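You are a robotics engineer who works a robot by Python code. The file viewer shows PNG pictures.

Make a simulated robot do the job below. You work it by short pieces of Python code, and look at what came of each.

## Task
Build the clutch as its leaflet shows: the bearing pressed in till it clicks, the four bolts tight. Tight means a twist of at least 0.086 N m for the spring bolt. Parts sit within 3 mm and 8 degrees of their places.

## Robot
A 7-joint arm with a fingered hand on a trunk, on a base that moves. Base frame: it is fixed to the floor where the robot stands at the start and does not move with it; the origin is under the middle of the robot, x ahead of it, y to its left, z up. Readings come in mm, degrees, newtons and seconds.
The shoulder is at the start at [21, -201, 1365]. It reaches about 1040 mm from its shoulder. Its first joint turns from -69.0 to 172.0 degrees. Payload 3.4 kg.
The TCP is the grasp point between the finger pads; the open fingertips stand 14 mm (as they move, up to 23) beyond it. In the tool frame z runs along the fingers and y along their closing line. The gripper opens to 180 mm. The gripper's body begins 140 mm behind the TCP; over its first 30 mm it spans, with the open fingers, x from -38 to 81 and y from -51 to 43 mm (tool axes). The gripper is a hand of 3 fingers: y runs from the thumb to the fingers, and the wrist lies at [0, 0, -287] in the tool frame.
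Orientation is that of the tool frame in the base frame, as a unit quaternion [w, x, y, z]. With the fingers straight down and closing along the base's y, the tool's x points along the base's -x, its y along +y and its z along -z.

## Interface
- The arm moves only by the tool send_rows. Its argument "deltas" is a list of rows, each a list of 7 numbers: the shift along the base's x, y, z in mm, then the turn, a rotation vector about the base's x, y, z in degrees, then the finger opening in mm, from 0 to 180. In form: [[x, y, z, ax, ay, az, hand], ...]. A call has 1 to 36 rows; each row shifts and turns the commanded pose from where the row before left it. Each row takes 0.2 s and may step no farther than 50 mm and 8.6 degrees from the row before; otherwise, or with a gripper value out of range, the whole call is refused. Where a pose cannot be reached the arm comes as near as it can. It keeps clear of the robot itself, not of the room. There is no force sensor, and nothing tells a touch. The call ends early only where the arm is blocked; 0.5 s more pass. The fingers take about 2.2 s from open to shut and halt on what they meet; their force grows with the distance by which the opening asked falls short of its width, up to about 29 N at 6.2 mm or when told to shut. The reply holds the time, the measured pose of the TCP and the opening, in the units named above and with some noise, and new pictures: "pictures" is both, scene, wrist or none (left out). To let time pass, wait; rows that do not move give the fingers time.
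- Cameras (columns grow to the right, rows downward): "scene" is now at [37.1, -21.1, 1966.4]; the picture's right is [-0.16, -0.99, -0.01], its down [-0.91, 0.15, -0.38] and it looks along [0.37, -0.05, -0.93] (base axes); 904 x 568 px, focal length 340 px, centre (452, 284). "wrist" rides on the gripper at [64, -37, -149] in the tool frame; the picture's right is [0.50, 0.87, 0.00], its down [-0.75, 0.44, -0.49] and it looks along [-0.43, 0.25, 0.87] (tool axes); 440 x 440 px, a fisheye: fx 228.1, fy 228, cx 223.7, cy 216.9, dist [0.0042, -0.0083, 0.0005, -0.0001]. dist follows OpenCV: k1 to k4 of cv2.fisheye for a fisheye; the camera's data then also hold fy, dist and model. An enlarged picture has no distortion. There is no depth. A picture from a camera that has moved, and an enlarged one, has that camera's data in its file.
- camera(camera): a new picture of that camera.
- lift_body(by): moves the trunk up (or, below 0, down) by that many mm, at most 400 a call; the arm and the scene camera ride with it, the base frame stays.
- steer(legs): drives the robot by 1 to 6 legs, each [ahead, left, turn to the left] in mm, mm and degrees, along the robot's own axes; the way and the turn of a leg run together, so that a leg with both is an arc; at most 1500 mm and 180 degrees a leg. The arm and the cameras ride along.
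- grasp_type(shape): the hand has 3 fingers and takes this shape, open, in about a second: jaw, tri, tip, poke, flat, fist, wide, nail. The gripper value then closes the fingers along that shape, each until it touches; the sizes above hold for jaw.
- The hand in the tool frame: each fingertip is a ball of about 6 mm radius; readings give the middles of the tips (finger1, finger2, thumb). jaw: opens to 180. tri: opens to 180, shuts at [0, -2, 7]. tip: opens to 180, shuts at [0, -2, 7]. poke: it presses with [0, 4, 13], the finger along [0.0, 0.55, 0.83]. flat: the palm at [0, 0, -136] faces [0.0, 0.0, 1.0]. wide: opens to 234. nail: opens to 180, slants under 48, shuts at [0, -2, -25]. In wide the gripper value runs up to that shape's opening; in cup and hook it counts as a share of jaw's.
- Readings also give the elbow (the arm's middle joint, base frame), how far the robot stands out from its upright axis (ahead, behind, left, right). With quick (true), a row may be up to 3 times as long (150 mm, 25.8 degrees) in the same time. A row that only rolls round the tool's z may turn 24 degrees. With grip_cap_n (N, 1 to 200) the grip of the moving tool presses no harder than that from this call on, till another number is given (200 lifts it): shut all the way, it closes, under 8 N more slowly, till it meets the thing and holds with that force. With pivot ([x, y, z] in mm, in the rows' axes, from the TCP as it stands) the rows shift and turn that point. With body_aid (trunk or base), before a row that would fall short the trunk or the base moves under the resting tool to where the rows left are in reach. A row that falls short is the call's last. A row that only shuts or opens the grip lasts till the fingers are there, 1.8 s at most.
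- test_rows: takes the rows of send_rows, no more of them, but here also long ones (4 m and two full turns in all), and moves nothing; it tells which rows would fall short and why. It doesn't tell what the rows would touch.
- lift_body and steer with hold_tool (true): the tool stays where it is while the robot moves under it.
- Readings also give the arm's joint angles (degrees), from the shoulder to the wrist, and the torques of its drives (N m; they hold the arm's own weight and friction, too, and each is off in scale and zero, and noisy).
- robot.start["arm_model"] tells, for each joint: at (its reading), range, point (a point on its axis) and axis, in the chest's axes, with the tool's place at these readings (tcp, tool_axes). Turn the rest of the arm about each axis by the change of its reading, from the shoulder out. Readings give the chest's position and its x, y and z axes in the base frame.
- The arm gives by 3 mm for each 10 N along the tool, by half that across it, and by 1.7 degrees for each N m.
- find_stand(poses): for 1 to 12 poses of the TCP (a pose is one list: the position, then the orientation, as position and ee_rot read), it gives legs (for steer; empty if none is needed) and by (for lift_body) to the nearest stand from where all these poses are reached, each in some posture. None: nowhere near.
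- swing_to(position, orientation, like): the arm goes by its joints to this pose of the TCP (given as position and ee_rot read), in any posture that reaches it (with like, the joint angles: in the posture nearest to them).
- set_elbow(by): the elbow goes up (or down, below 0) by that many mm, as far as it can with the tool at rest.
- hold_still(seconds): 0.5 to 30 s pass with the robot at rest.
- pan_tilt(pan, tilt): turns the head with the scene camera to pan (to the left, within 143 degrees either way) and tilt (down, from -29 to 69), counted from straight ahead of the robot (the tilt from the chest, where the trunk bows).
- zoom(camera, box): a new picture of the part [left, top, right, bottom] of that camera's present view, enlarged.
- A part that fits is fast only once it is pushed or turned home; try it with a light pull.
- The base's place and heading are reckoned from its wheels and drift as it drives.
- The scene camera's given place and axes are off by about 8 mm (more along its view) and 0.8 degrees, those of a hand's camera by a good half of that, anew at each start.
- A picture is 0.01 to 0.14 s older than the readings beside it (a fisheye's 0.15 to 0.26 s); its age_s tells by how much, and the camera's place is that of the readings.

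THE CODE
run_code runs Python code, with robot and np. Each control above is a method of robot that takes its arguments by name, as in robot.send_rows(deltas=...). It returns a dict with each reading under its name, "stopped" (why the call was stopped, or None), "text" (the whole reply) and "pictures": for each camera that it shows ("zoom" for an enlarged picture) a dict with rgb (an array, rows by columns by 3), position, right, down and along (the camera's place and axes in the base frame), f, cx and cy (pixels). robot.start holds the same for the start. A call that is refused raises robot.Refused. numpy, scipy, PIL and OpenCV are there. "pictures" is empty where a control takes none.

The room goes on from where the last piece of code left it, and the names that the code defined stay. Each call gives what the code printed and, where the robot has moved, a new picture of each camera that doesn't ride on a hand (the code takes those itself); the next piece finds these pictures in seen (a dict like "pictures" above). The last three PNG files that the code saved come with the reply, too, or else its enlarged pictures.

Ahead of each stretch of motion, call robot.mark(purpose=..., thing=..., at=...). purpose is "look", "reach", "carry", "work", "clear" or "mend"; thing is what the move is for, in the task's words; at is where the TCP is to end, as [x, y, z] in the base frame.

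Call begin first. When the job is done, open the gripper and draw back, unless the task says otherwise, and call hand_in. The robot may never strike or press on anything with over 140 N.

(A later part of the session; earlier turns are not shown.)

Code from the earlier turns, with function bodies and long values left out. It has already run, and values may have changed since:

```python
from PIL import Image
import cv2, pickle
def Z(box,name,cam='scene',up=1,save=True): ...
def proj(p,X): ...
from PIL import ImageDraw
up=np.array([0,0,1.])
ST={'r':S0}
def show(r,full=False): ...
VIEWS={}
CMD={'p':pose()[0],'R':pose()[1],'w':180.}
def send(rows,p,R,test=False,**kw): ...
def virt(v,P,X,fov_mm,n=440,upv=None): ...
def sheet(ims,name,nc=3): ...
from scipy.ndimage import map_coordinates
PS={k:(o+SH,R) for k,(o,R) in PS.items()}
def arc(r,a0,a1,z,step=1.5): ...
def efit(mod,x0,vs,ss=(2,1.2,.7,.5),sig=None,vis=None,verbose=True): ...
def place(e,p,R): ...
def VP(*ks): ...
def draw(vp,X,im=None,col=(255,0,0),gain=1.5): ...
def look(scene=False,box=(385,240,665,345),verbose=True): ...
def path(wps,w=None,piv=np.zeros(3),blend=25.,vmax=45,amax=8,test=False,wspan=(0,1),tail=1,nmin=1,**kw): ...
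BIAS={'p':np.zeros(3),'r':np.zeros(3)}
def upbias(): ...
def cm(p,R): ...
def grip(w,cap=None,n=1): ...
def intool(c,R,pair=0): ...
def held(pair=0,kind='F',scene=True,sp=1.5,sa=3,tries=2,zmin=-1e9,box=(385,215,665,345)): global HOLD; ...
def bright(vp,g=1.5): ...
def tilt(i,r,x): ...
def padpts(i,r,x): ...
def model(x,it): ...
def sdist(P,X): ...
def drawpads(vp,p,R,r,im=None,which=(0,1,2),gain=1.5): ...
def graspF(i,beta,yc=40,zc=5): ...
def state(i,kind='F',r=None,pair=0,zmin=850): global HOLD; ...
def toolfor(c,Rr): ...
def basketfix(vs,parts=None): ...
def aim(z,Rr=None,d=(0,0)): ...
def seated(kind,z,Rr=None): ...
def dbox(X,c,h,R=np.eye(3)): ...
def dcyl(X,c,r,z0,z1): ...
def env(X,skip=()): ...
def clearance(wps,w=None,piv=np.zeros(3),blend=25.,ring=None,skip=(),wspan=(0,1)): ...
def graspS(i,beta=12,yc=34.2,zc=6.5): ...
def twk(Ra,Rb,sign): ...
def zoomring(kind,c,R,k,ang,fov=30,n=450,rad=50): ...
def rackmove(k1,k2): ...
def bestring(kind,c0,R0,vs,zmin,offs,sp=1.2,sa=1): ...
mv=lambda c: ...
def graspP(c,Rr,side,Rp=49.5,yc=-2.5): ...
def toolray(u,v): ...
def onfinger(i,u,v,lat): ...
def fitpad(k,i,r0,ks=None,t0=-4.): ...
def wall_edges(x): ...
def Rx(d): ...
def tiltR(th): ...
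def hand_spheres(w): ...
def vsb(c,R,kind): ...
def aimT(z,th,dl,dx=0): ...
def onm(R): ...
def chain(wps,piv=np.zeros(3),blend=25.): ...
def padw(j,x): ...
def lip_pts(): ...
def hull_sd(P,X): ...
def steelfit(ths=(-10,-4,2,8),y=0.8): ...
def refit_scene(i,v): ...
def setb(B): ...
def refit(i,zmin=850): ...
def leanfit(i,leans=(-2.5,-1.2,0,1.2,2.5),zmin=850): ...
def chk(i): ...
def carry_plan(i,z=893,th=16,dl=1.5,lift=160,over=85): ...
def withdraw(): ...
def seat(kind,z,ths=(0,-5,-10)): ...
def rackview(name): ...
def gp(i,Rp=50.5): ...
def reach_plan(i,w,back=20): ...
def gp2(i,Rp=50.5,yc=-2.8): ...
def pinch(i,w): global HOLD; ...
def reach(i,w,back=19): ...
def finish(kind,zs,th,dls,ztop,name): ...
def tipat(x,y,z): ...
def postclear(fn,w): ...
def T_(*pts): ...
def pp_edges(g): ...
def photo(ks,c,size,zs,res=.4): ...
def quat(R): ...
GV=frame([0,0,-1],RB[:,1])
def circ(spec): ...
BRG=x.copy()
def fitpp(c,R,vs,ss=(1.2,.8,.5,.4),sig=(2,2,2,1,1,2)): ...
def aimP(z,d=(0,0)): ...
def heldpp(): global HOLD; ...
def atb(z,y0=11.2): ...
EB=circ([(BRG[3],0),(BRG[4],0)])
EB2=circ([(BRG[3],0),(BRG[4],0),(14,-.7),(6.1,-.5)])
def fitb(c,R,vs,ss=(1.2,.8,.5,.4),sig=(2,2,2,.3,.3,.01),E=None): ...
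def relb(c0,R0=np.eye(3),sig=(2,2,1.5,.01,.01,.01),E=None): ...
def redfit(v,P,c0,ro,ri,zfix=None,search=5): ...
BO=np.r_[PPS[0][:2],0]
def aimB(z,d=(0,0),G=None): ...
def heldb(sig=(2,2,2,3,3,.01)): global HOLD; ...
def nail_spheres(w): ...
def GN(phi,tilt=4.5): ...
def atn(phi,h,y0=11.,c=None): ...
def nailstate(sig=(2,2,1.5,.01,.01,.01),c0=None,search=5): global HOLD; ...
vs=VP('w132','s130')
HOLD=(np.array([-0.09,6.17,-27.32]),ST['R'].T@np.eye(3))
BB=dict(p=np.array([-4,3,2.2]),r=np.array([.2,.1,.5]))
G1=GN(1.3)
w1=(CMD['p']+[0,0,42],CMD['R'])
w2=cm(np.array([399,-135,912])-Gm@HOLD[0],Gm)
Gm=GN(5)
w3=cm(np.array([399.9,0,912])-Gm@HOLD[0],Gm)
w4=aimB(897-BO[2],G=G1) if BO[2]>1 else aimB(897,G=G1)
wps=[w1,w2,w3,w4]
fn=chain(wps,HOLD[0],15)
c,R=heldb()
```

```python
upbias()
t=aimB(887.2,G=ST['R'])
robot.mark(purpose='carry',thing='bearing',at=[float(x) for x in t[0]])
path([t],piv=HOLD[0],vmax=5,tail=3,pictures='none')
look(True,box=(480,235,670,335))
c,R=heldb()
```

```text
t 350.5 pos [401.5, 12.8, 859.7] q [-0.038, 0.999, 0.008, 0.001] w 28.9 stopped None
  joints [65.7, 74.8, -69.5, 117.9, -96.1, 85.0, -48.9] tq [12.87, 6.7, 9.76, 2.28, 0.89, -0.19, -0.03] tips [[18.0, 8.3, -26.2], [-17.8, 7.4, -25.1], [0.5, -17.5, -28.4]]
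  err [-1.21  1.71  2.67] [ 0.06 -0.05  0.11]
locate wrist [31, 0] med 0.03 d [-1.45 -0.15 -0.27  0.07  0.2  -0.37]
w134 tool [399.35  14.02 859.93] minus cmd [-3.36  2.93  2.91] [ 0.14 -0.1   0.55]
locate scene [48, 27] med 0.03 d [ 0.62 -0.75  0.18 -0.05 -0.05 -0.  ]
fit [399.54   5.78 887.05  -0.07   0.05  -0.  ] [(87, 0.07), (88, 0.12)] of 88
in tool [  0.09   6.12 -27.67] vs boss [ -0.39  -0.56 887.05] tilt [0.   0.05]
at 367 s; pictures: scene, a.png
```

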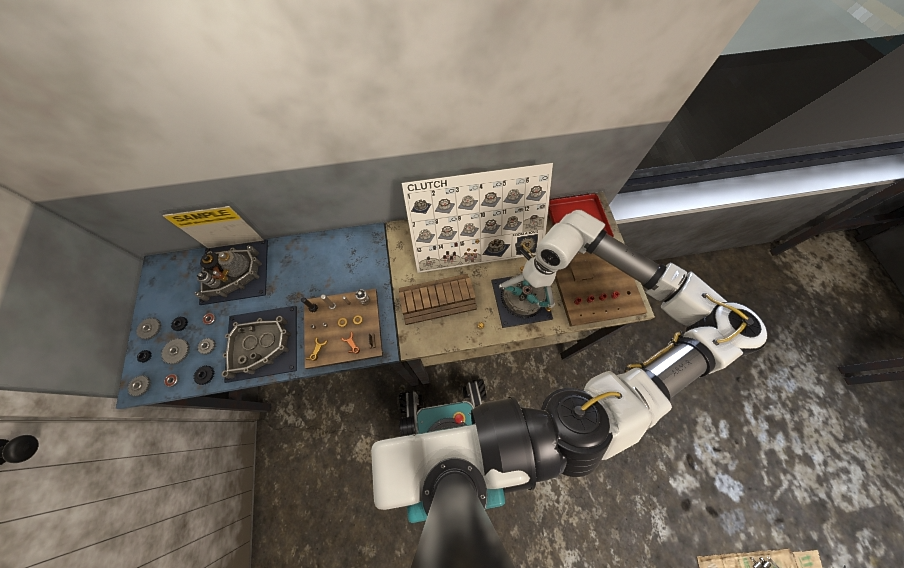

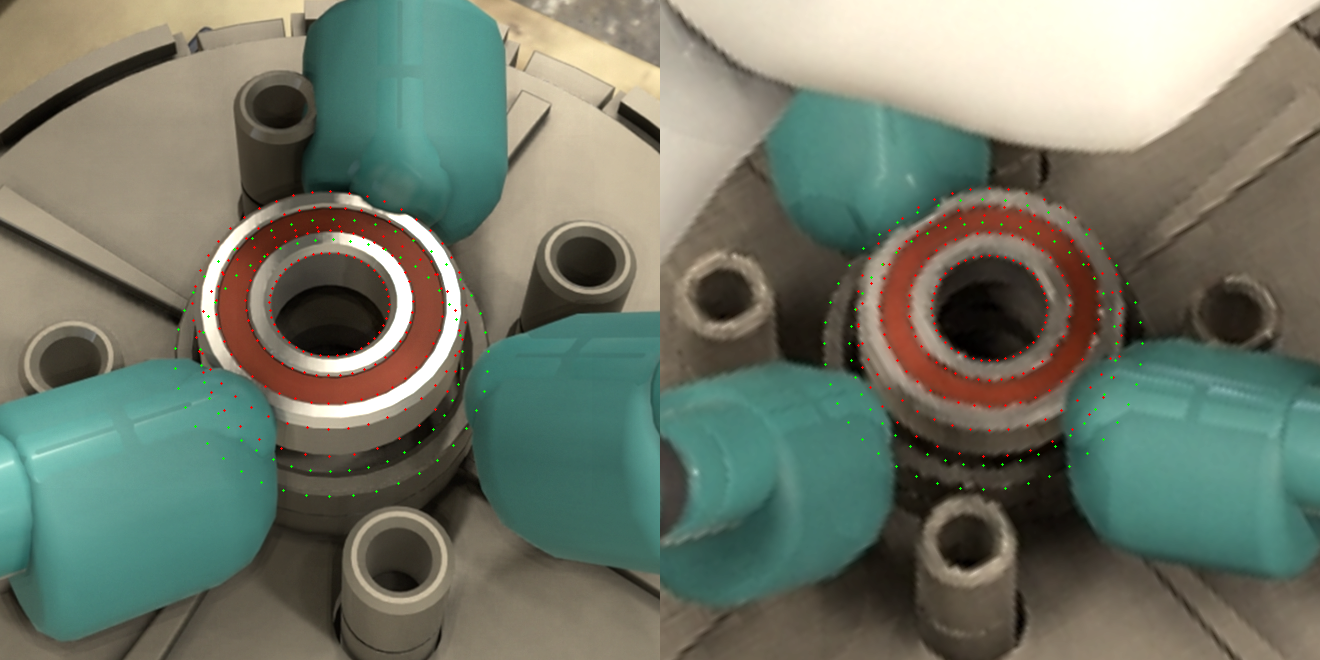

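```python
p0=CMD['p'].copy()
robot.mark(purpose='carry',thing='bearing',at=[float(x) for x in p0+[.4,.55,-3.2]])
rows=[[.4,.55,-.4,0,0,0,20],[0,0,-1.4,0,0,0,20],[0,0,-1.4,0,0,0,20]]+[[0,0,0,0,0,0,20]]*2
send(rows,p0+[.4,.55,-3.2],CMD['R'],pictures='none')
look(True,box=(480,235,670,335))
c,R=heldb()
```

```text
t 368.8 pos [400.0, 13.8, 858.2] q [-0.038, 0.999, 0.007, 0.001] w 28.8 stopped None
  joints [65.6, 74.6, -69.5, 117.9, -96.3, 84.9, -48.8] tq [11.34, 6.55, 8.28, 1.73, 0.61, -0.46, -0.1] tips [[18.1, 8.3, -27.5], [-17.6, 7.9, -27.1], [0.5, -17.5, -28.4]]
  err [-3.11  2.16  4.37] [ 0.06 -0.05 -0.  ]
locate wrist [30, 0] med 0.02 d [-1.98 -1.34 -1.22  0.02  0.23 -0.37]
w135 tool [399.66  14.51 858.36] minus cmd [-3.45  2.86  4.53] [ 0.07 -0.14  0.51]
locate scene [49, 26] med 0.03 d [ 0.45 -0.68  0.24 -0.04 -0.04 -0.01]
fit [399.89   6.51 886.1   -0.19   0.34  -0.  ] [(87, 0.07), (88, 0.12)] of 88
in tool [  0.16   5.86 -28.27] vs boss [ -0.04   0.18 886.1 ] tilt [ 0.15 -0.22]
at 385 s; pictures: scene, a.png
```

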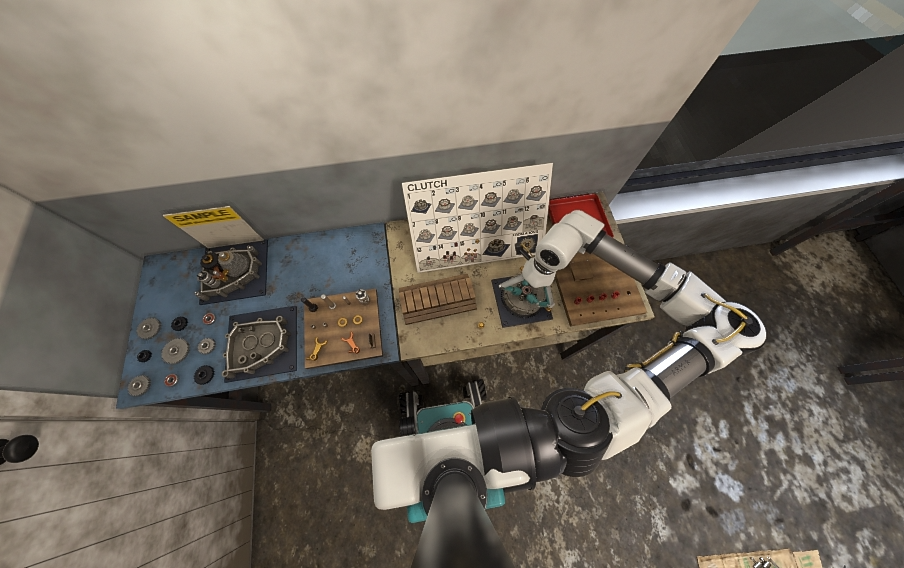

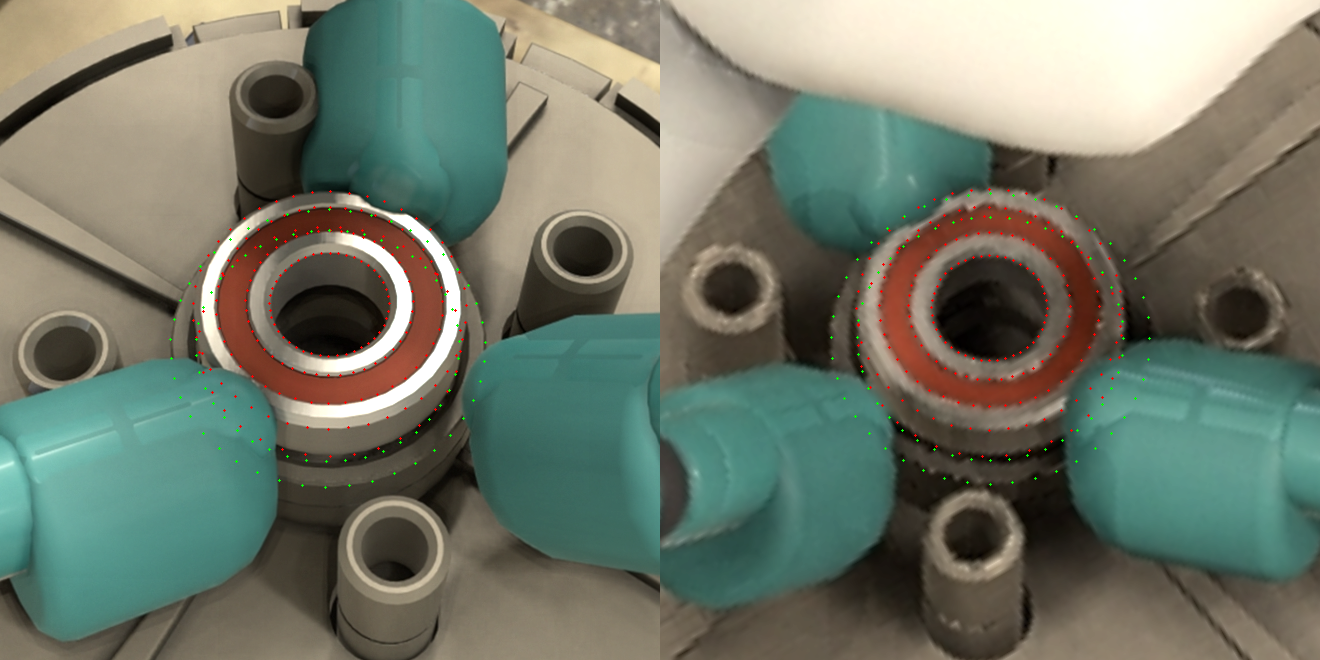

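```python
robot.mark(purpose='clear',thing='bearing',at=[float(x) for x in CMD['p']])
grip(40)
look(True,box=(480,235,670,335))
vs=VP(ST['k'],ST['ks'])
def bstate(z0=884.):
    vs=VP(ST['k'],ST['ks']);best=None
    for z in np.arange(879,888,1.):
        sc=0
        for v,P in vs:
            c0=BO+[0,0,z];vp=virt(v,P,c0,60,400,up);g=cv2.GaussianBlur(vp['rgb'].astype(np.float32),(0,0),1.2);red=(g[...,0]-g[...,1])/(g.mean(-1)+10)
            A=arc(10.05,0,350,0,10)[0];B=np.vstack([arc(12.5,0,350,0,10)[0],arc(7.6,0,350,0,10)[0]])
            sc+=np.clip(map_coordinates(red,proj(vp,A+c0).T[::-1],order=1),0,1).mean()-np.clip(map_coordinates(red,proj(vp,B+c0).T[::-1],order=1),0,1).mean()
        if best is None or sc>best[0]: best=(sc,z)
    print('coarse',best)
    c,R=fitb(BO+[0,0,best[1]],np.eye(3),vs,sig=(1,1,2,4,4,.01));print('vs boss',c-BO,'tilt',np.degrees(R[:2,2]))
    X=place(EB2,c,R)[0];Y=circ([(16.93,877.55)])[0]+BO
    sheet([draw(vp,Y,draw(vp,X,gain=1.5),col=(0,255,0)) for vp in [virt(*v,c-[0,0,3],70,660,up) for v in vs]],'a',2);return c,R
c,R=bstate()
```

```text
t 387.0 pos [399.4, 13.2, 857.1] q [-0.038, 0.999, 0.008, 0.001] w 40.3 stopped None
  joints [65.4, 74.6, -69.6, 117.8, -96.4, 84.7, -48.8] tq [12.98, 7.77, 9.87, 2.23, 0.99, -0.12, 0.0] tips [[23.2, 13.4, -24.9], [-22.8, 14.1, -24.0], [-0.1, -26.4, -24.5]]
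  err [-3.71  1.56  3.27] [ 0.06 -0.05  0.11]
locate wrist [28, 0] med 0.02 d [-0.87 -1.05 -1.06 -0.07  0.15 -0.36]
w136 tool [399.95  14.55 856.33] minus cmd [-3.16  2.91  2.5 ] [ 0.11 -0.06  0.54]
locate scene [49, 27] med 0.03 d [ 0.61 -0.61  0.17 -0.04 -0.05 -0.01]
coarse (np.float32(1.4527357), np.float64(881.0))
fit [400.02   6.34 881.14   0.59   0.45  -0.  ] [(88, 0.07), (88, 0.08)] of 88
vs boss [  0.09  -0.   881.14] tilt [ 0.45 -0.59]
at 387 s; pictures: scene, a.png
```

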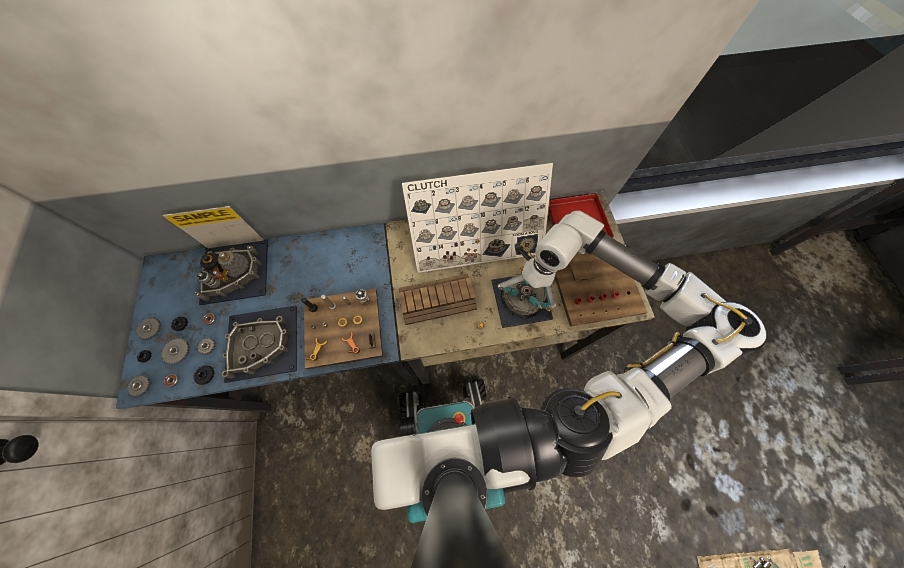

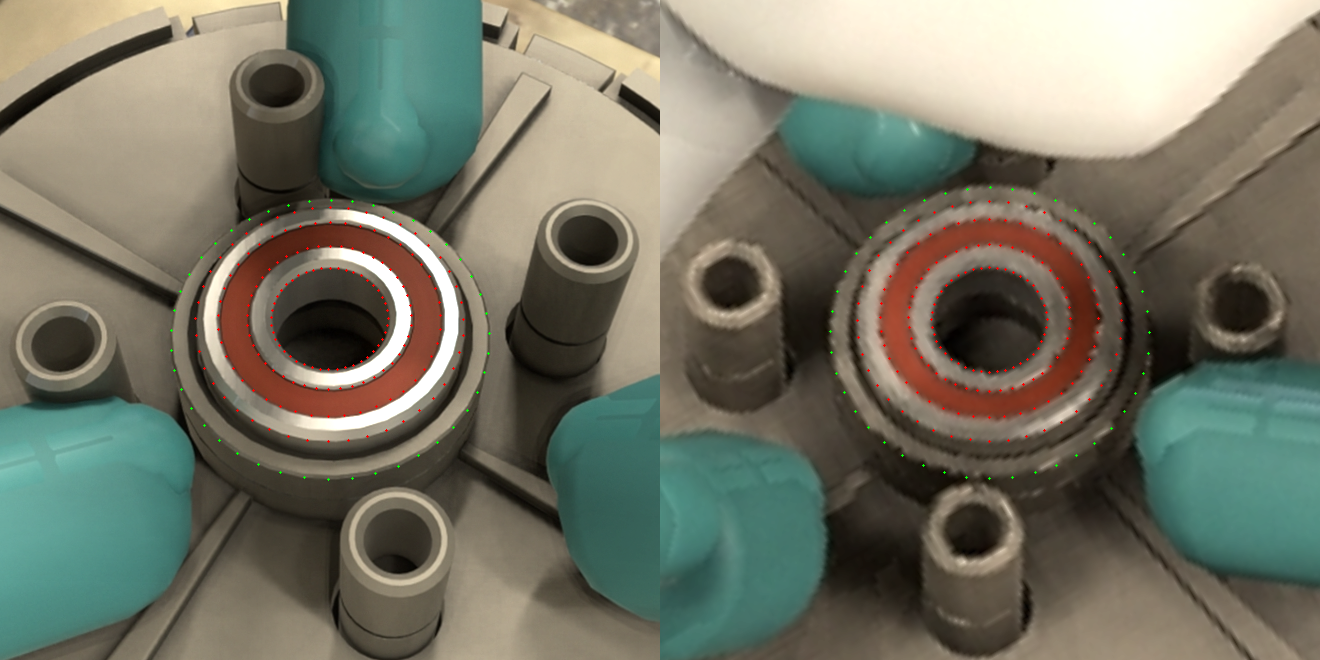

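```python
z1=Z([505,212,550,240],'z1');z2=Z([412,242,470,274],'z2');z3=Z([478,230,548,264],'z3')
```

```text
at 387 s; pictures: z1.png, z2.png, z3.png
```

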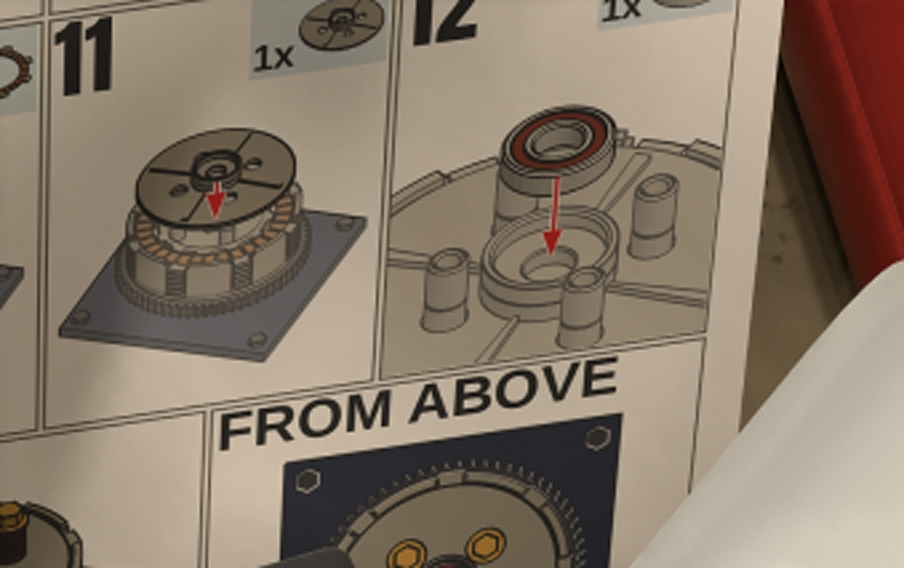

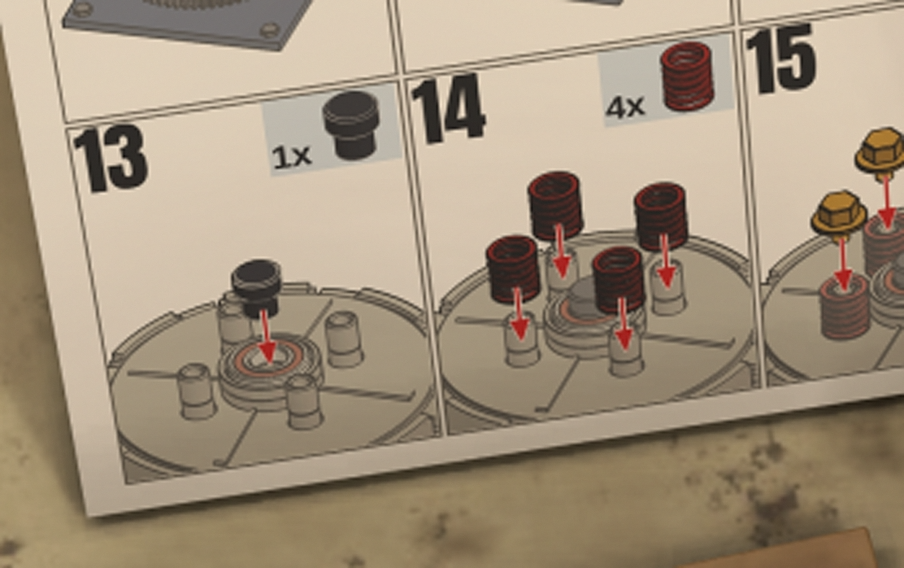

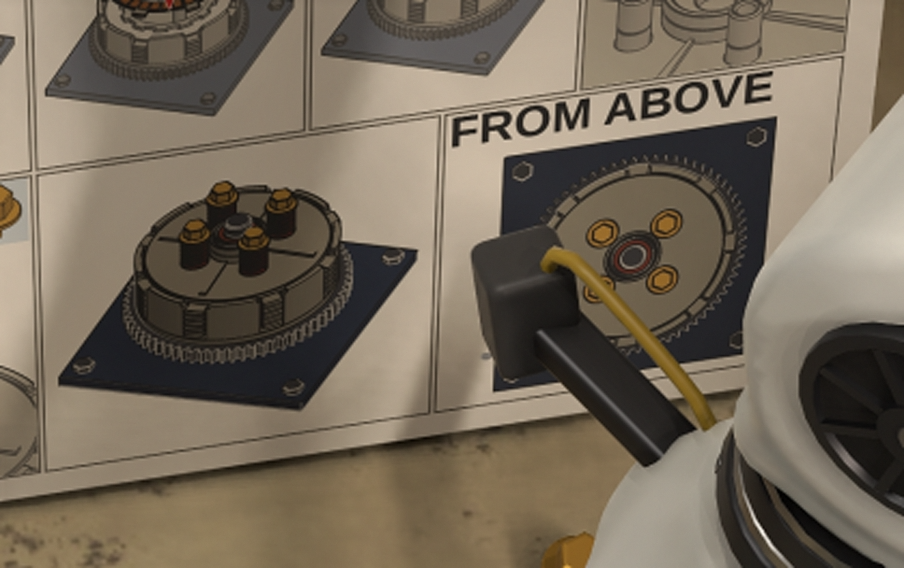

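```python
upbias();B=dict(p=BIAS['p'].copy(),r=BIAS['r'].copy())
t=cm(BO+[0,0,908],GV)
robot.mark(purpose='clear',thing='bearing',at=[float(x) for x in t[0]])
path([(CMD['p']+[0,0,20],CMD['R']),t],blend=8,vmax=25,tail=0,pictures='none')
robot.mark(purpose='reach',thing='bearing',at=[float(x) for x in t[0]])
r=robot.grasp_type(shape='jaw');CMD['w']=180.;show(r)
look(True,box=(480,235,670,335))
c,R=bstate()
```

```text
t 388.3 pos [400.6, 5.4, 909.1] q [-0.002, 1.0, 0.008, 0.001] w 40.3 stopped None
  joints [70.7, 73.2, -66.5, 119.4, -94.9, 94.6, -46.1] tq [14.15, 5.35, 9.82, 1.12, 0.81, -0.04, -0.01] tips [[23.4, 13.9, -24.7], [-23.2, 14.6, -25.7], [-0.1, -26.4, -24.5]]
  err [-2.49  1.97  3.6 ] [ 0.34 -0.17  0.17]
t 389.2 pos [400.6, 5.2, 909.2] q [-0.002, 1.0, 0.008, 0.001] w 178.9 stopped None
  joints [70.7, 73.1, -66.5, 119.4, -94.9, 94.7, -46.0] tq [13.63, 5.72, 9.62, 1.39, 0.85, -0.1, -0.03] tips [[83.1, 48.5, 7.9], [-83.0, 48.4, 8.2], [0.0, -95.4, 8.1]]
locate wrist [39, 7] med 0.03 d [-0.6  -0.72  0.08 -0.04  0.17 -0.3 ]
w137 tool [400.08   6.51 908.95] minus cmd [-3.01  3.08  3.45] [ 0.28 -0.16  0.61]
locate scene [51, 22] med 0.03 d [ 0.21 -0.32  0.22 -0.03 -0.03 -0.01]
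coarse (np.float32(1.4580662), np.float64(881.0))
fit [400.02   6.42 881.28   0.4    0.09  -0.  ] [(88, 0.06), (88, 0.08)] of 88
vs boss [  0.09   0.08 881.28] tilt [ 0.09 -0.4 ]
at 389 s; pictures: scene, a.png
```

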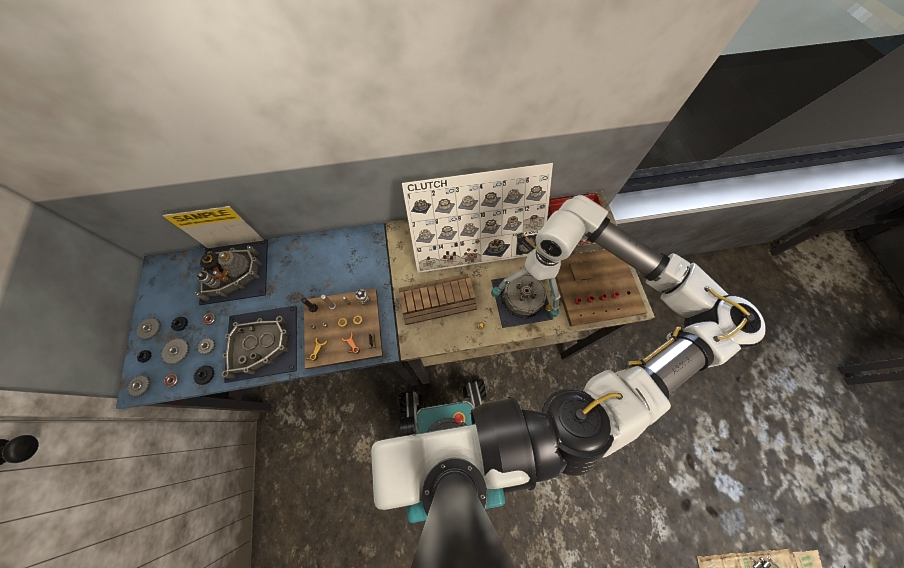

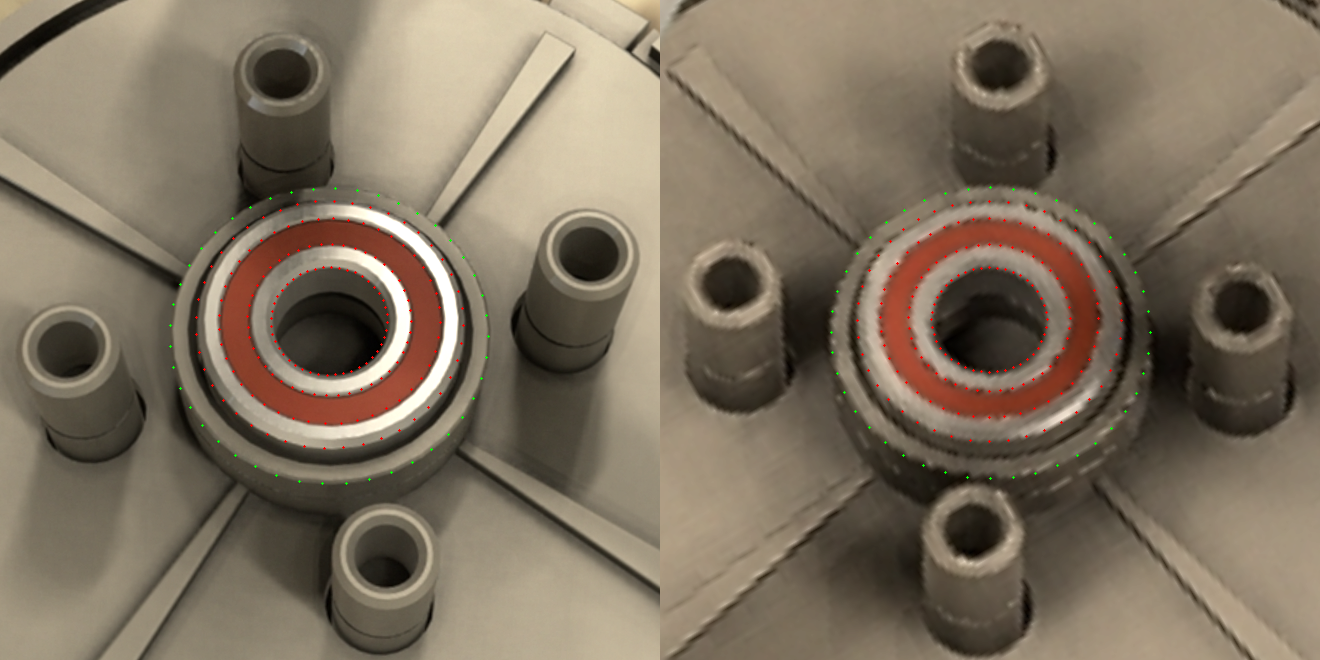

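```python
upbias();B=dict(p=BIAS['p'].copy(),r=BIAS['r'].copy())
BRZ0=881.2
t=cm(BO+[0,0,898],GV)
robot.mark(purpose='reach',thing='bearing',at=[float(x) for x in t[0]])
rows=[[0,0,0,0,0,0,0]]
d=t[0]-CMD['p']
rows+=[[*(d/2),0,0,0,0]]*2
send([[float(x) for x in r] for r in rows],t[0],CMD['R'],grip_cap_n=200,pictures='none')
z0=ST['r']['position'][2]-CMD['p'][2]
robot.mark(purpose='work',thing='bearing',at=[float(x) for x in t[0]-[0,0,15]])
send([[0,0,-3,0,0,0,0]]*5+[[0,0,0,0,0,0,0]]*2,t[0]-[0,0,15],CMD['R'],pictures='none')
look(True,box=(480,235,670,335))
print('force ~',(ST['p'][2]-CMD['p'][2]-BIAS['p'][2])/.3)
c,R=bstate()
```

```text
t 395.3 pos [399.7, 5.6, 896.6] q [-0.002, 1.0, 0.008, 0.001] w 0.0 stopped None
  joints [69.6, 73.2, -67.0, 119.4, -95.9, 93.5, -46.1] tq [13.17, 5.81, 9.46, 1.65, 0.8, -0.18, -0.01] tips [[9.4, 5.4, 7.3], [-9.2, 4.5, 7.8], [-0.7, -3.6, 6.9]]
  err [-3.24  2.34  2.05] [ 0.34 -0.17  0.17]
t 396.9 pos [398.8, 7.7, 891.6] q [-0.001, 1.0, 0.009, 0.004] w 0.0 stopped None
  joints [68.8, 73.2, -67.2, 119.1, -96.6, 92.6, -46.3] tq [5.22, 6.59, 2.54, -0.32, -1.29, -0.2, -0.11] tips [[3.4, 3.8, 7.5], [-2.4, 3.8, 5.6], [0.2, -1.6, 5.8]]
  err [-4.14  4.44 12.05] [ 0.23 -0.52  0.29]
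locate wrist [46, 4] med 0.03 d [-2.39 -0.14  0.02  0.01  0.17 -0.35]
w138 tool [398.97   8.01 892.44] minus cmd [-3.97  4.75 12.89] [ 0.23 -0.41  0.59]
locate scene [53, 18] med 0.03 d [ 0.3  -0.64  0.32 -0.04 -0.03 -0.01]
force ~ 31.472900613710333
coarse (np.float32(0.0), np.float64(886.0))
fit [399.93   6.34 886.     0.     0.     0.  ] [(0, None), (0, None)] of 88
vs boss [  0.   0. 886.] tilt [0. 0.]
at 397 s; pictures: scene, a.png
```

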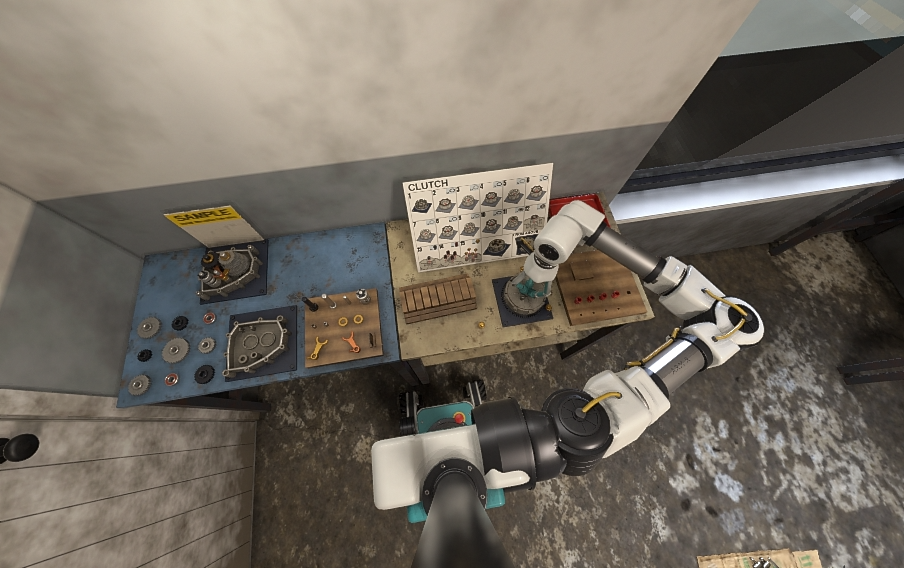

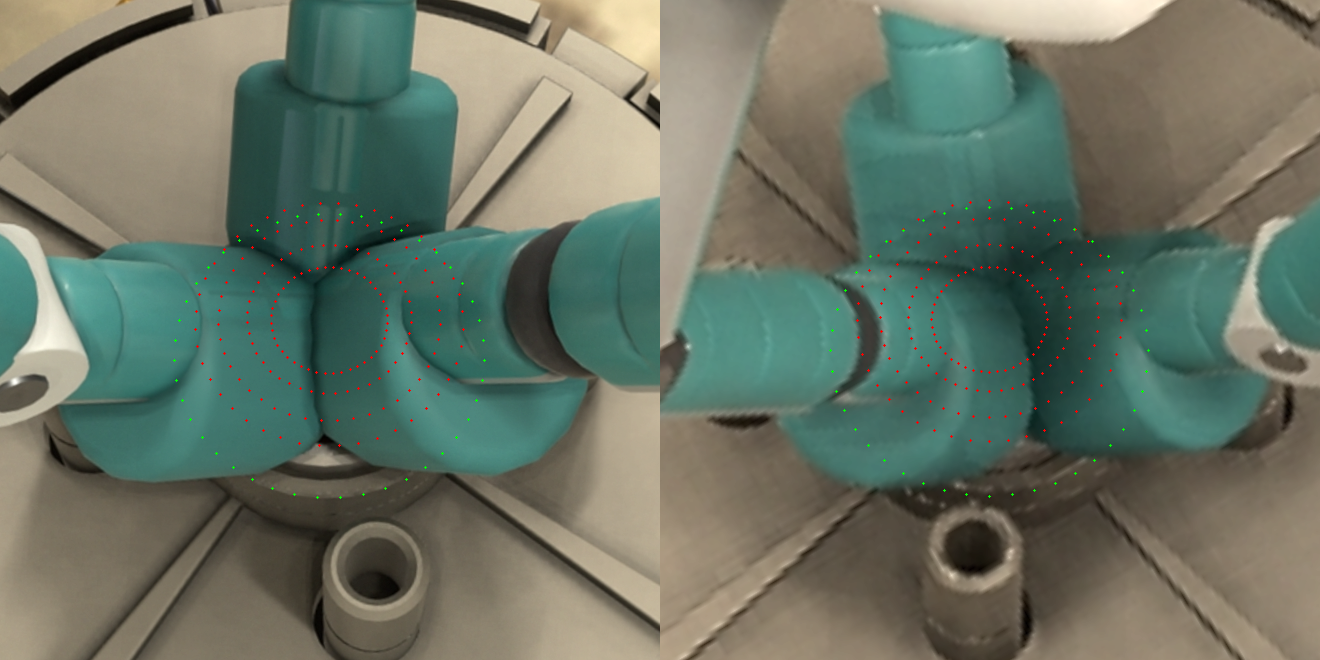

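```python
o=PS['w138'][0];u=(o-BO)[:2];u/=np.linalg.norm(u);X0=BO+[u[0]*14,u[1]*14,879]
print(u,BRG)
ims=[]
for k in ('w136','w137','w138'):
    vp=virt(VIEWS[k],PS[k],X0,22,440,up)
    im=draw(vp,arc(13.3,0,358,881.2,3)[0]+BO,gain=1.6)
    im=draw(vp,arc(16.93,0,358,877.55,3)[0]+BO,im,col=(0,255,0))
    ims.append(im)
for k in ('s136','s137','s138'):
    o=PS[k][0];u=(o-BO)[:2];u/=np.linalg.norm(u);X1=BO+[u[0]*14,u[1]*14,879]
    vp=virt(VIEWS[k],PS[k],X1,26,440,up)
    im=draw(vp,arc(13.3,0,358,881.2,3)[0]+BO,gain=1.6)
    im=draw(vp,arc(16.93,0,358,877.55,3)[0]+BO,im,col=(0,255,0))
    ims.append(im)
sheet(ims,'a',3)
```

```text
[0.8 0.6] [ 462.3  -307.58  827.04   11.56    8.54]
at 397 s; pictures: a.png
```

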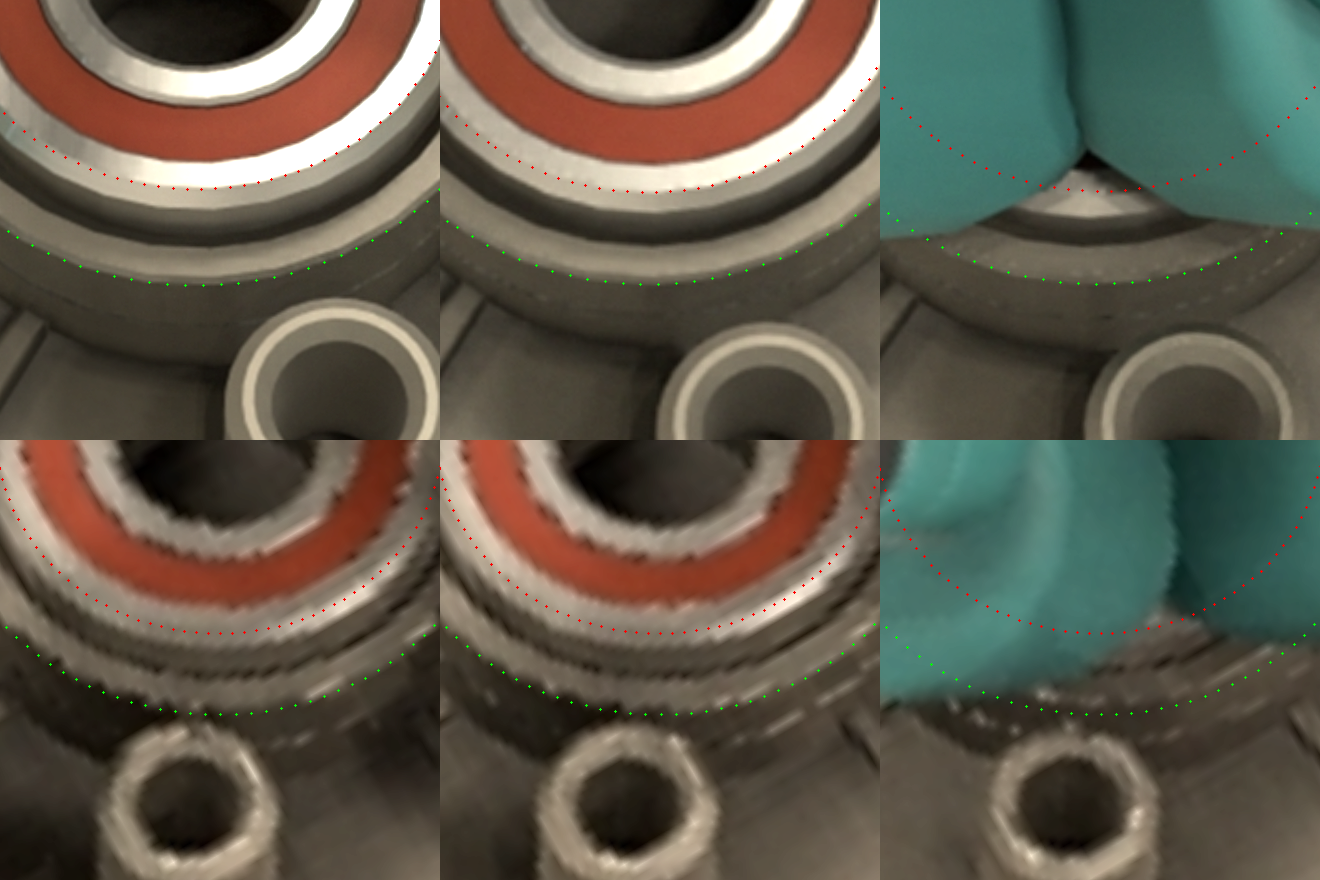

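```python
robot.mark(purpose='work',thing='bearing',at=[float(x) for x in CMD['p']-[0,0,7.5]])
send([[0,0,-2.5,0,0,0,0]]*3+[[0,0,0,0,0,0,0]]*2,CMD['p']-[0,0,7.5],CMD['R'],pictures='none')
look(True,box=(480,235,670,335))
print('force ~',(ST['p'][2]-CMD['p'][2]-BIAS['p'][2])/.3)
ims=[]
for k in ('w137','w138',ST['k']):
    vp=virt(VIEWS[k],PS[k],X0,22,440,up)
    im=draw(vp,arc(13.3,0,358,881.2,3)[0]+BO,gain=1.6)
    im=draw(vp,arc(16.93,0,358,877.55,3)[0]+BO,im,col=(0,255,0))
    ims.append(im)
for k in ('s137','s138',ST['ks']):
    vp=virt(VIEWS[k],PS[k],X1,26,440,up)
    im=draw(vp,arc(13.3,0,358,881.2,3)[0]+BO,gain=1.6)
    im=draw(vp,arc(16.93,0,358,877.55,3)[0]+BO,im,col=(0,255,0))
    ims.append(im)
sheet(ims,'a',3)
```

```text
t 398.0 pos [400.9, 6.6, 891.9] q [0.0, 1.0, 0.008, 0.006] w 0.0 stopped None
  joints [68.5, 73.3, -67.2, 119.0, -96.9, 92.2, -46.5] tq [-0.94, 5.58, -2.94, -0.26, -2.14, -0.39, -0.09] tips [[4.4, 3.3, 6.8], [-2.4, 3.8, 5.6], [0.2, -1.6, 5.8]]
  err [-2.04  3.34 19.85] [ 0.11 -0.75  0.17]
locate wrist [44, 5] med 0.03 d [-2.23 -0.38 -0.92  0.02  0.18 -0.39]
w139 tool [399.41   7.85 891.76] minus cmd [-3.53  4.6  19.71] [ 0.16 -0.71  0.56]
locate scene [53, 18] med 0.03 d [ 0.42 -0.61  0.2  -0.04 -0.04 -0.01]
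force ~ 54.19514408633366
at 398 s; pictures: scene, a.png
```

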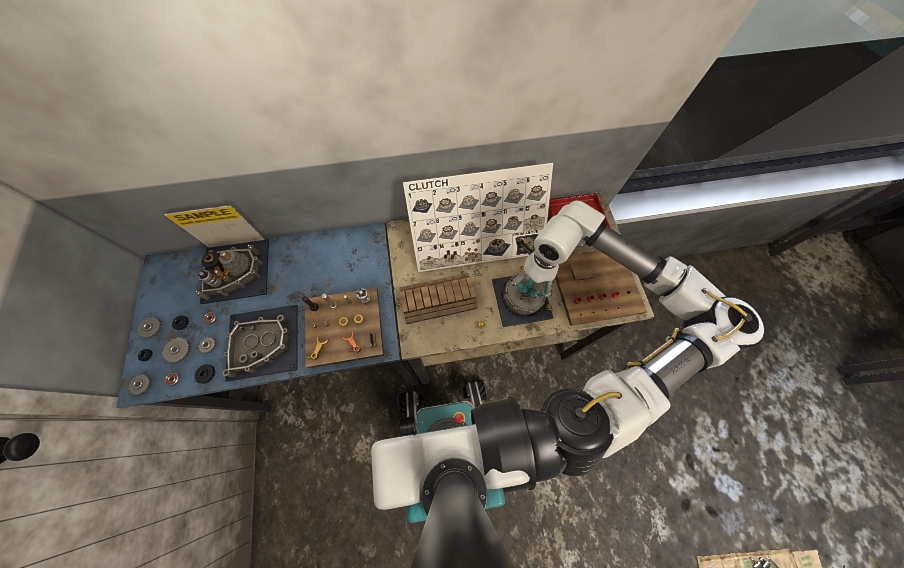

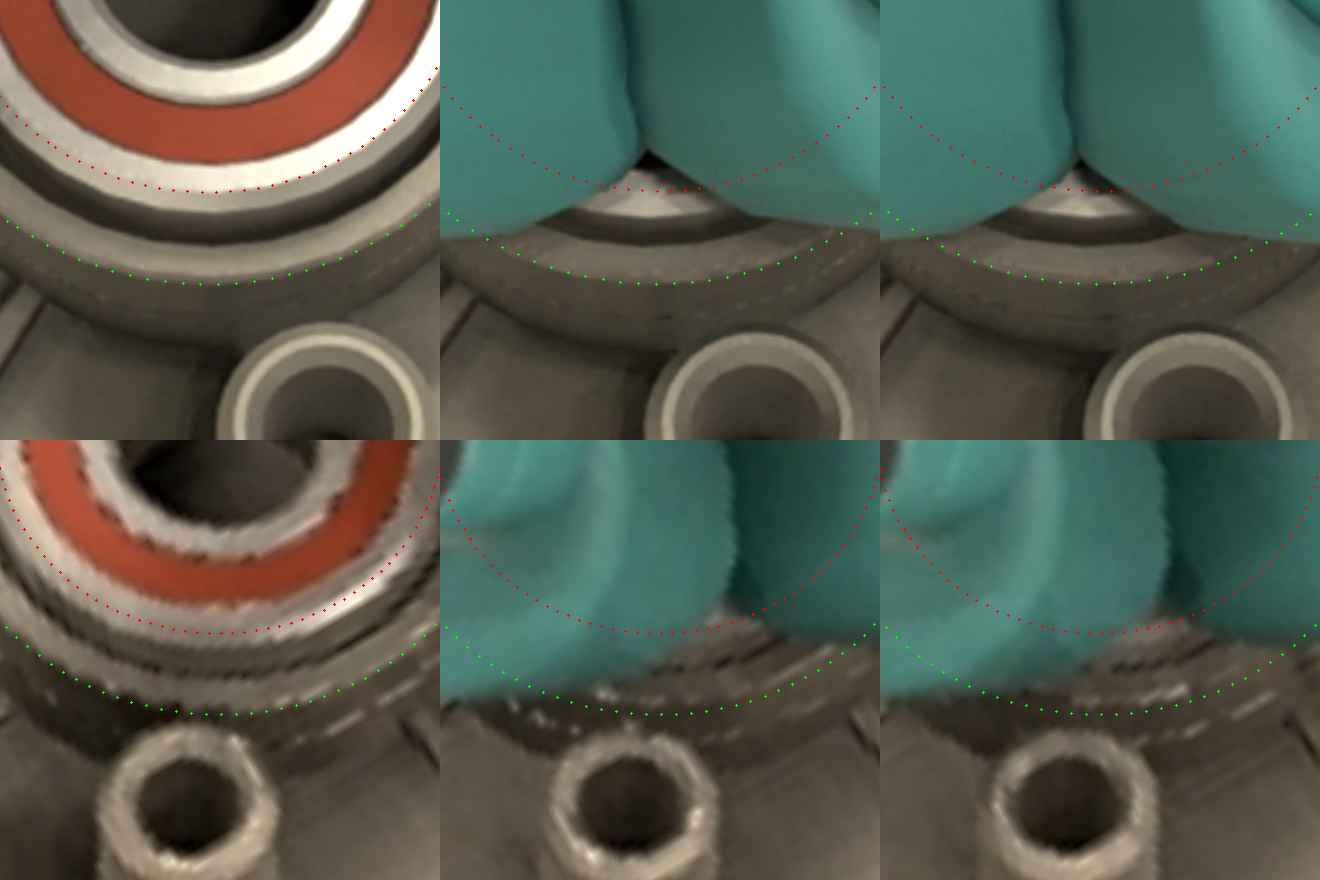

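```python
ks=[k for k in VIEWS if int(k[1:])>=104 and k in PS] if all(k[1:].isdigit() for k in VIEWS) else [k for k in VIEWS if k[1:].isdigit() and int(k[1:])>=104 and k in PS]
for k in ks: 
    if k[0]=='w': print(k,PS[k][0].round(0),VIEWS[k]['r']['clock'],VIEWS[k]['r']['width'])
ims=[]
sel=[k for k in ks if int(k[1:])<126]
for k in sel:
    vp=virt(VIEWS[k],PS[k],BO+[0,0,875],50,220,up);im=draw(vp,np.zeros((0,3)),gain=1.5);ImageDraw.Draw(im).text((2,2),k,fill=(255,255,0));ims.append(im)
sheet(ims,'a',7)
```

```text
w104 [ 448. -179.  951.] 198.8 1.2
w105 [ 449. -179.  950.] 199.7 1.2
w106 [ 448. -225.  975.] 202.4 20.5
w107 [ 458.  -20. 1031.] 205.3 0.0
w108 [ 457.  -28. 1022.] 207.2 0.0
w109 [ 406.  301. 1096.] 210.0 19.2
w110 [ 412.  304. 1078.] 212.4 3.7
w111 [ 412.  304. 1078.] 212.4 3.7
w112 [ 456. -177.  964.] 216.1 3.4
w113 [ 457. -177.  951.] 217.8 3.4
w114 [ 457. -223.  978.] 220.6 21.0
w115 [ 517. -156. 1014.] 223.7 46.5
w116 [ 517. -158.  989.] 226.4 30.9
w117 [ 456.   46. 1053.] 229.3 31.3
w118 [ 462.   55. 1043.] 230.6 31.1
w119 [ 462.   55. 1036.] 231.9 31.1
w120 [ 461.   54. 1048.] 234.4 42.5
w121 [ 518. -256.  991.] 236.9 45.9
w122 [ 519. -257.  974.] 238.8 45.6
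w123 [ 519. -258.  972.] 239.7 31.4
w124 [ 518. -256.  999.] 241.2 30.9
w125 [ 458.   55. 1041.] 244.3 27.7
w126 [ 459. -133. 1012.] 249.5 40.7
w127 [ 365. -119.  969.] 252.8 40.9
w128 [ 362. -117.  944.] 254.5 42.5
w129 [ 362. -118.  943.] 260.1 29.2
w130 [ 362. -118.  942.] 260.1 29.2
w131 [ 362. -117.  950.] 297.6 29.3
w132 [ 362. -117.  950.] 297.6 29.3
w133 [ 457.   44. 1014.] 331.8 28.9
w134 [ 455.   43. 1003.] 350.5 28.9
w135 [ 456.   43. 1001.] 368.8 28.8
w136 [456.  43. 999.] 387.0 40.3
w137 [ 456.   46. 1049.] 389.2 178.9
w138 [ 454.   47. 1033.] 396.9 0.0
w139 [ 454.   47. 1032.] 398.0 0.0
at 398 s; pictures: a.png
```

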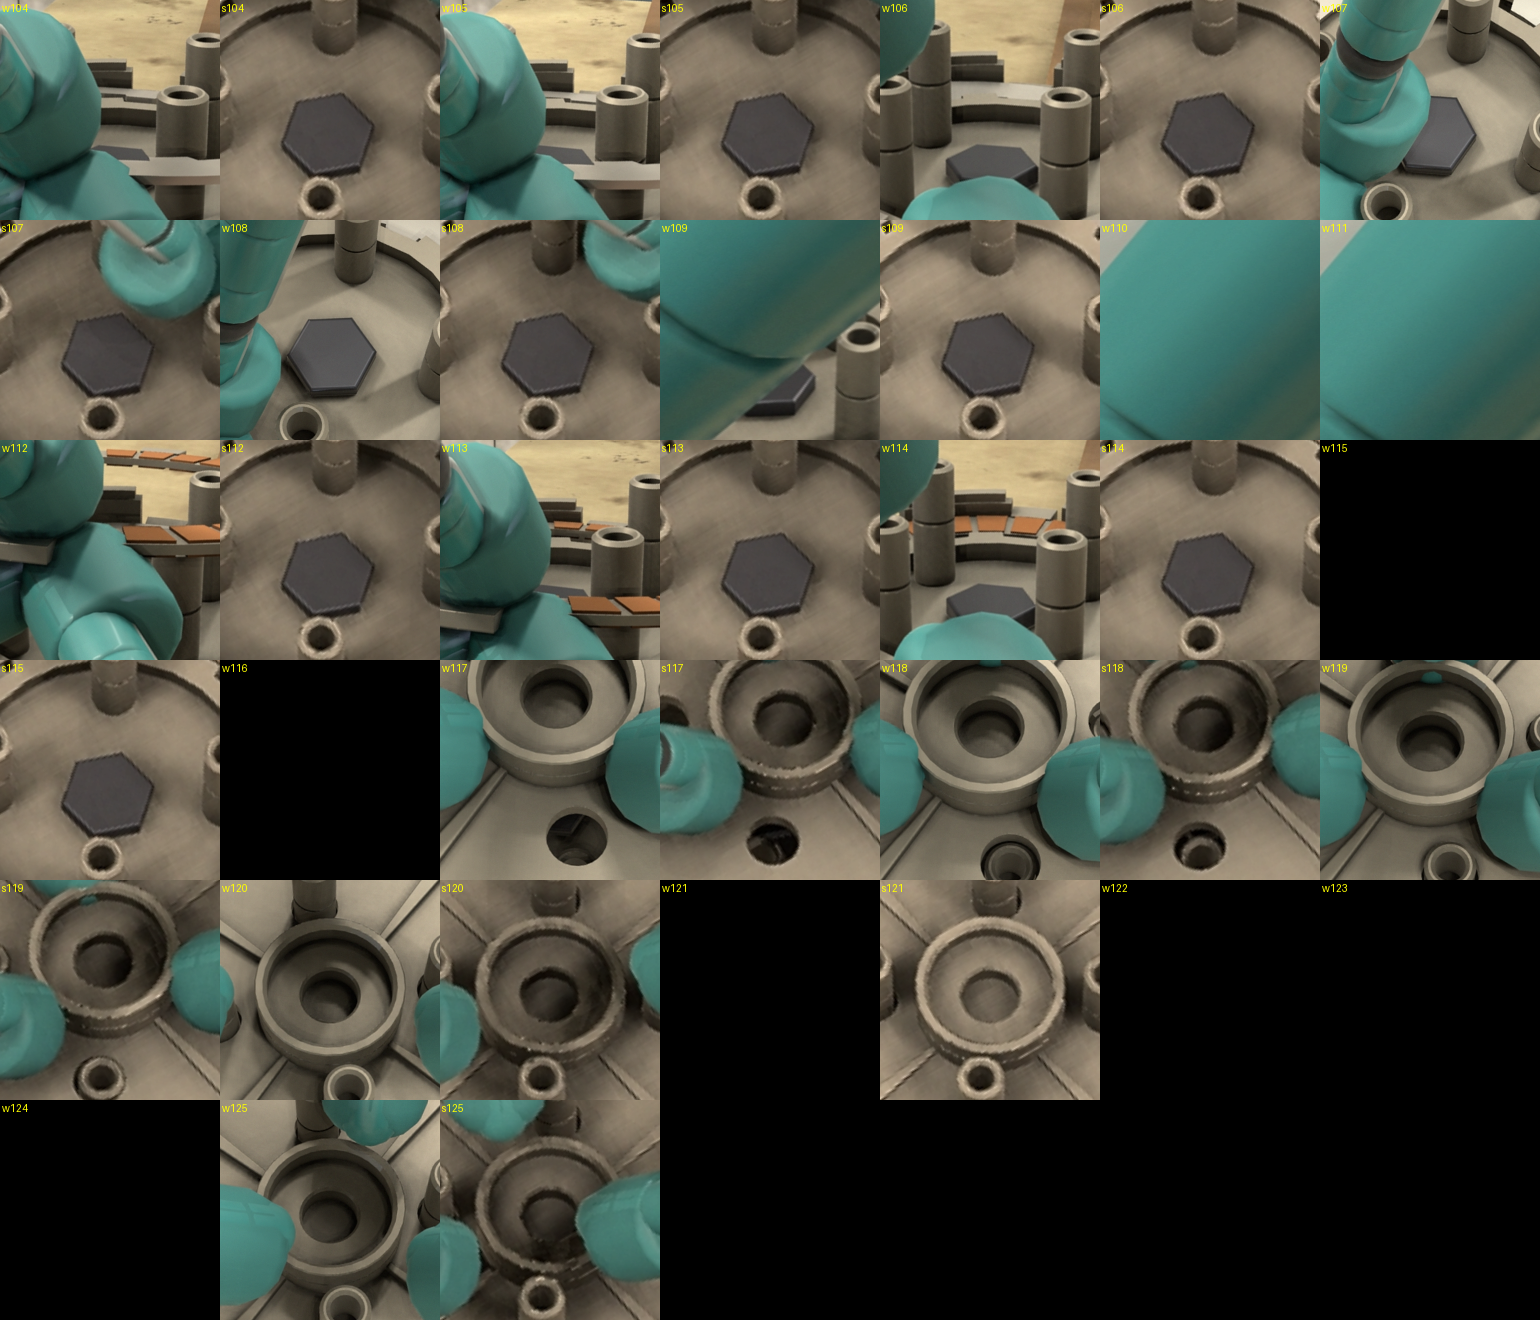

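```python
def modf(x):
    X,T=arc(x[0],0,355,x[1],4);return X+BO,T
ims=[]
for ks_ in (('w120',),('w125',),('s121',),('w120','w125','s121','s120')):
    x=efit(modf,[6.7,873],VP(*ks_),(1,.6,.4),[2,3])
for k in ('w120','s121'):
    vp=virt(VIEWS[k],PS[k],BO+[0,0,875],40,660,up);im=draw(vp,np.vstack([modf(x)[0],arc(14.2,0,355,x[1],4)[0]+BO]),gain=1.7)
    im=draw(vp,circ([(16.93,877.55),(14.17,877.55)])[0]+BO,im,col=(0,255,0));ims.append(im)
sheet(ims,'a',2)
print(EB2[0][:,2].min(),np.unique(np.round(np.hypot(*EB[0][:,:2].T),2)),np.unique(EB[0][:,2]))
```

```text
fit [  7.03 872.29] [(79, 0.01)] of 88
fit [  6.61 871.23] [(88, 0.06)] of 88
fit [  6.55 871.14] [(88, 0.07)] of 88
fit [  6.57 871.23] [(88, 0.08), (88, 0.08), (88, 0.07), (88, 0.12)] of 88
-0.7 [ 8.54 11.56] [0.]
at 398 s; pictures: a.png
```

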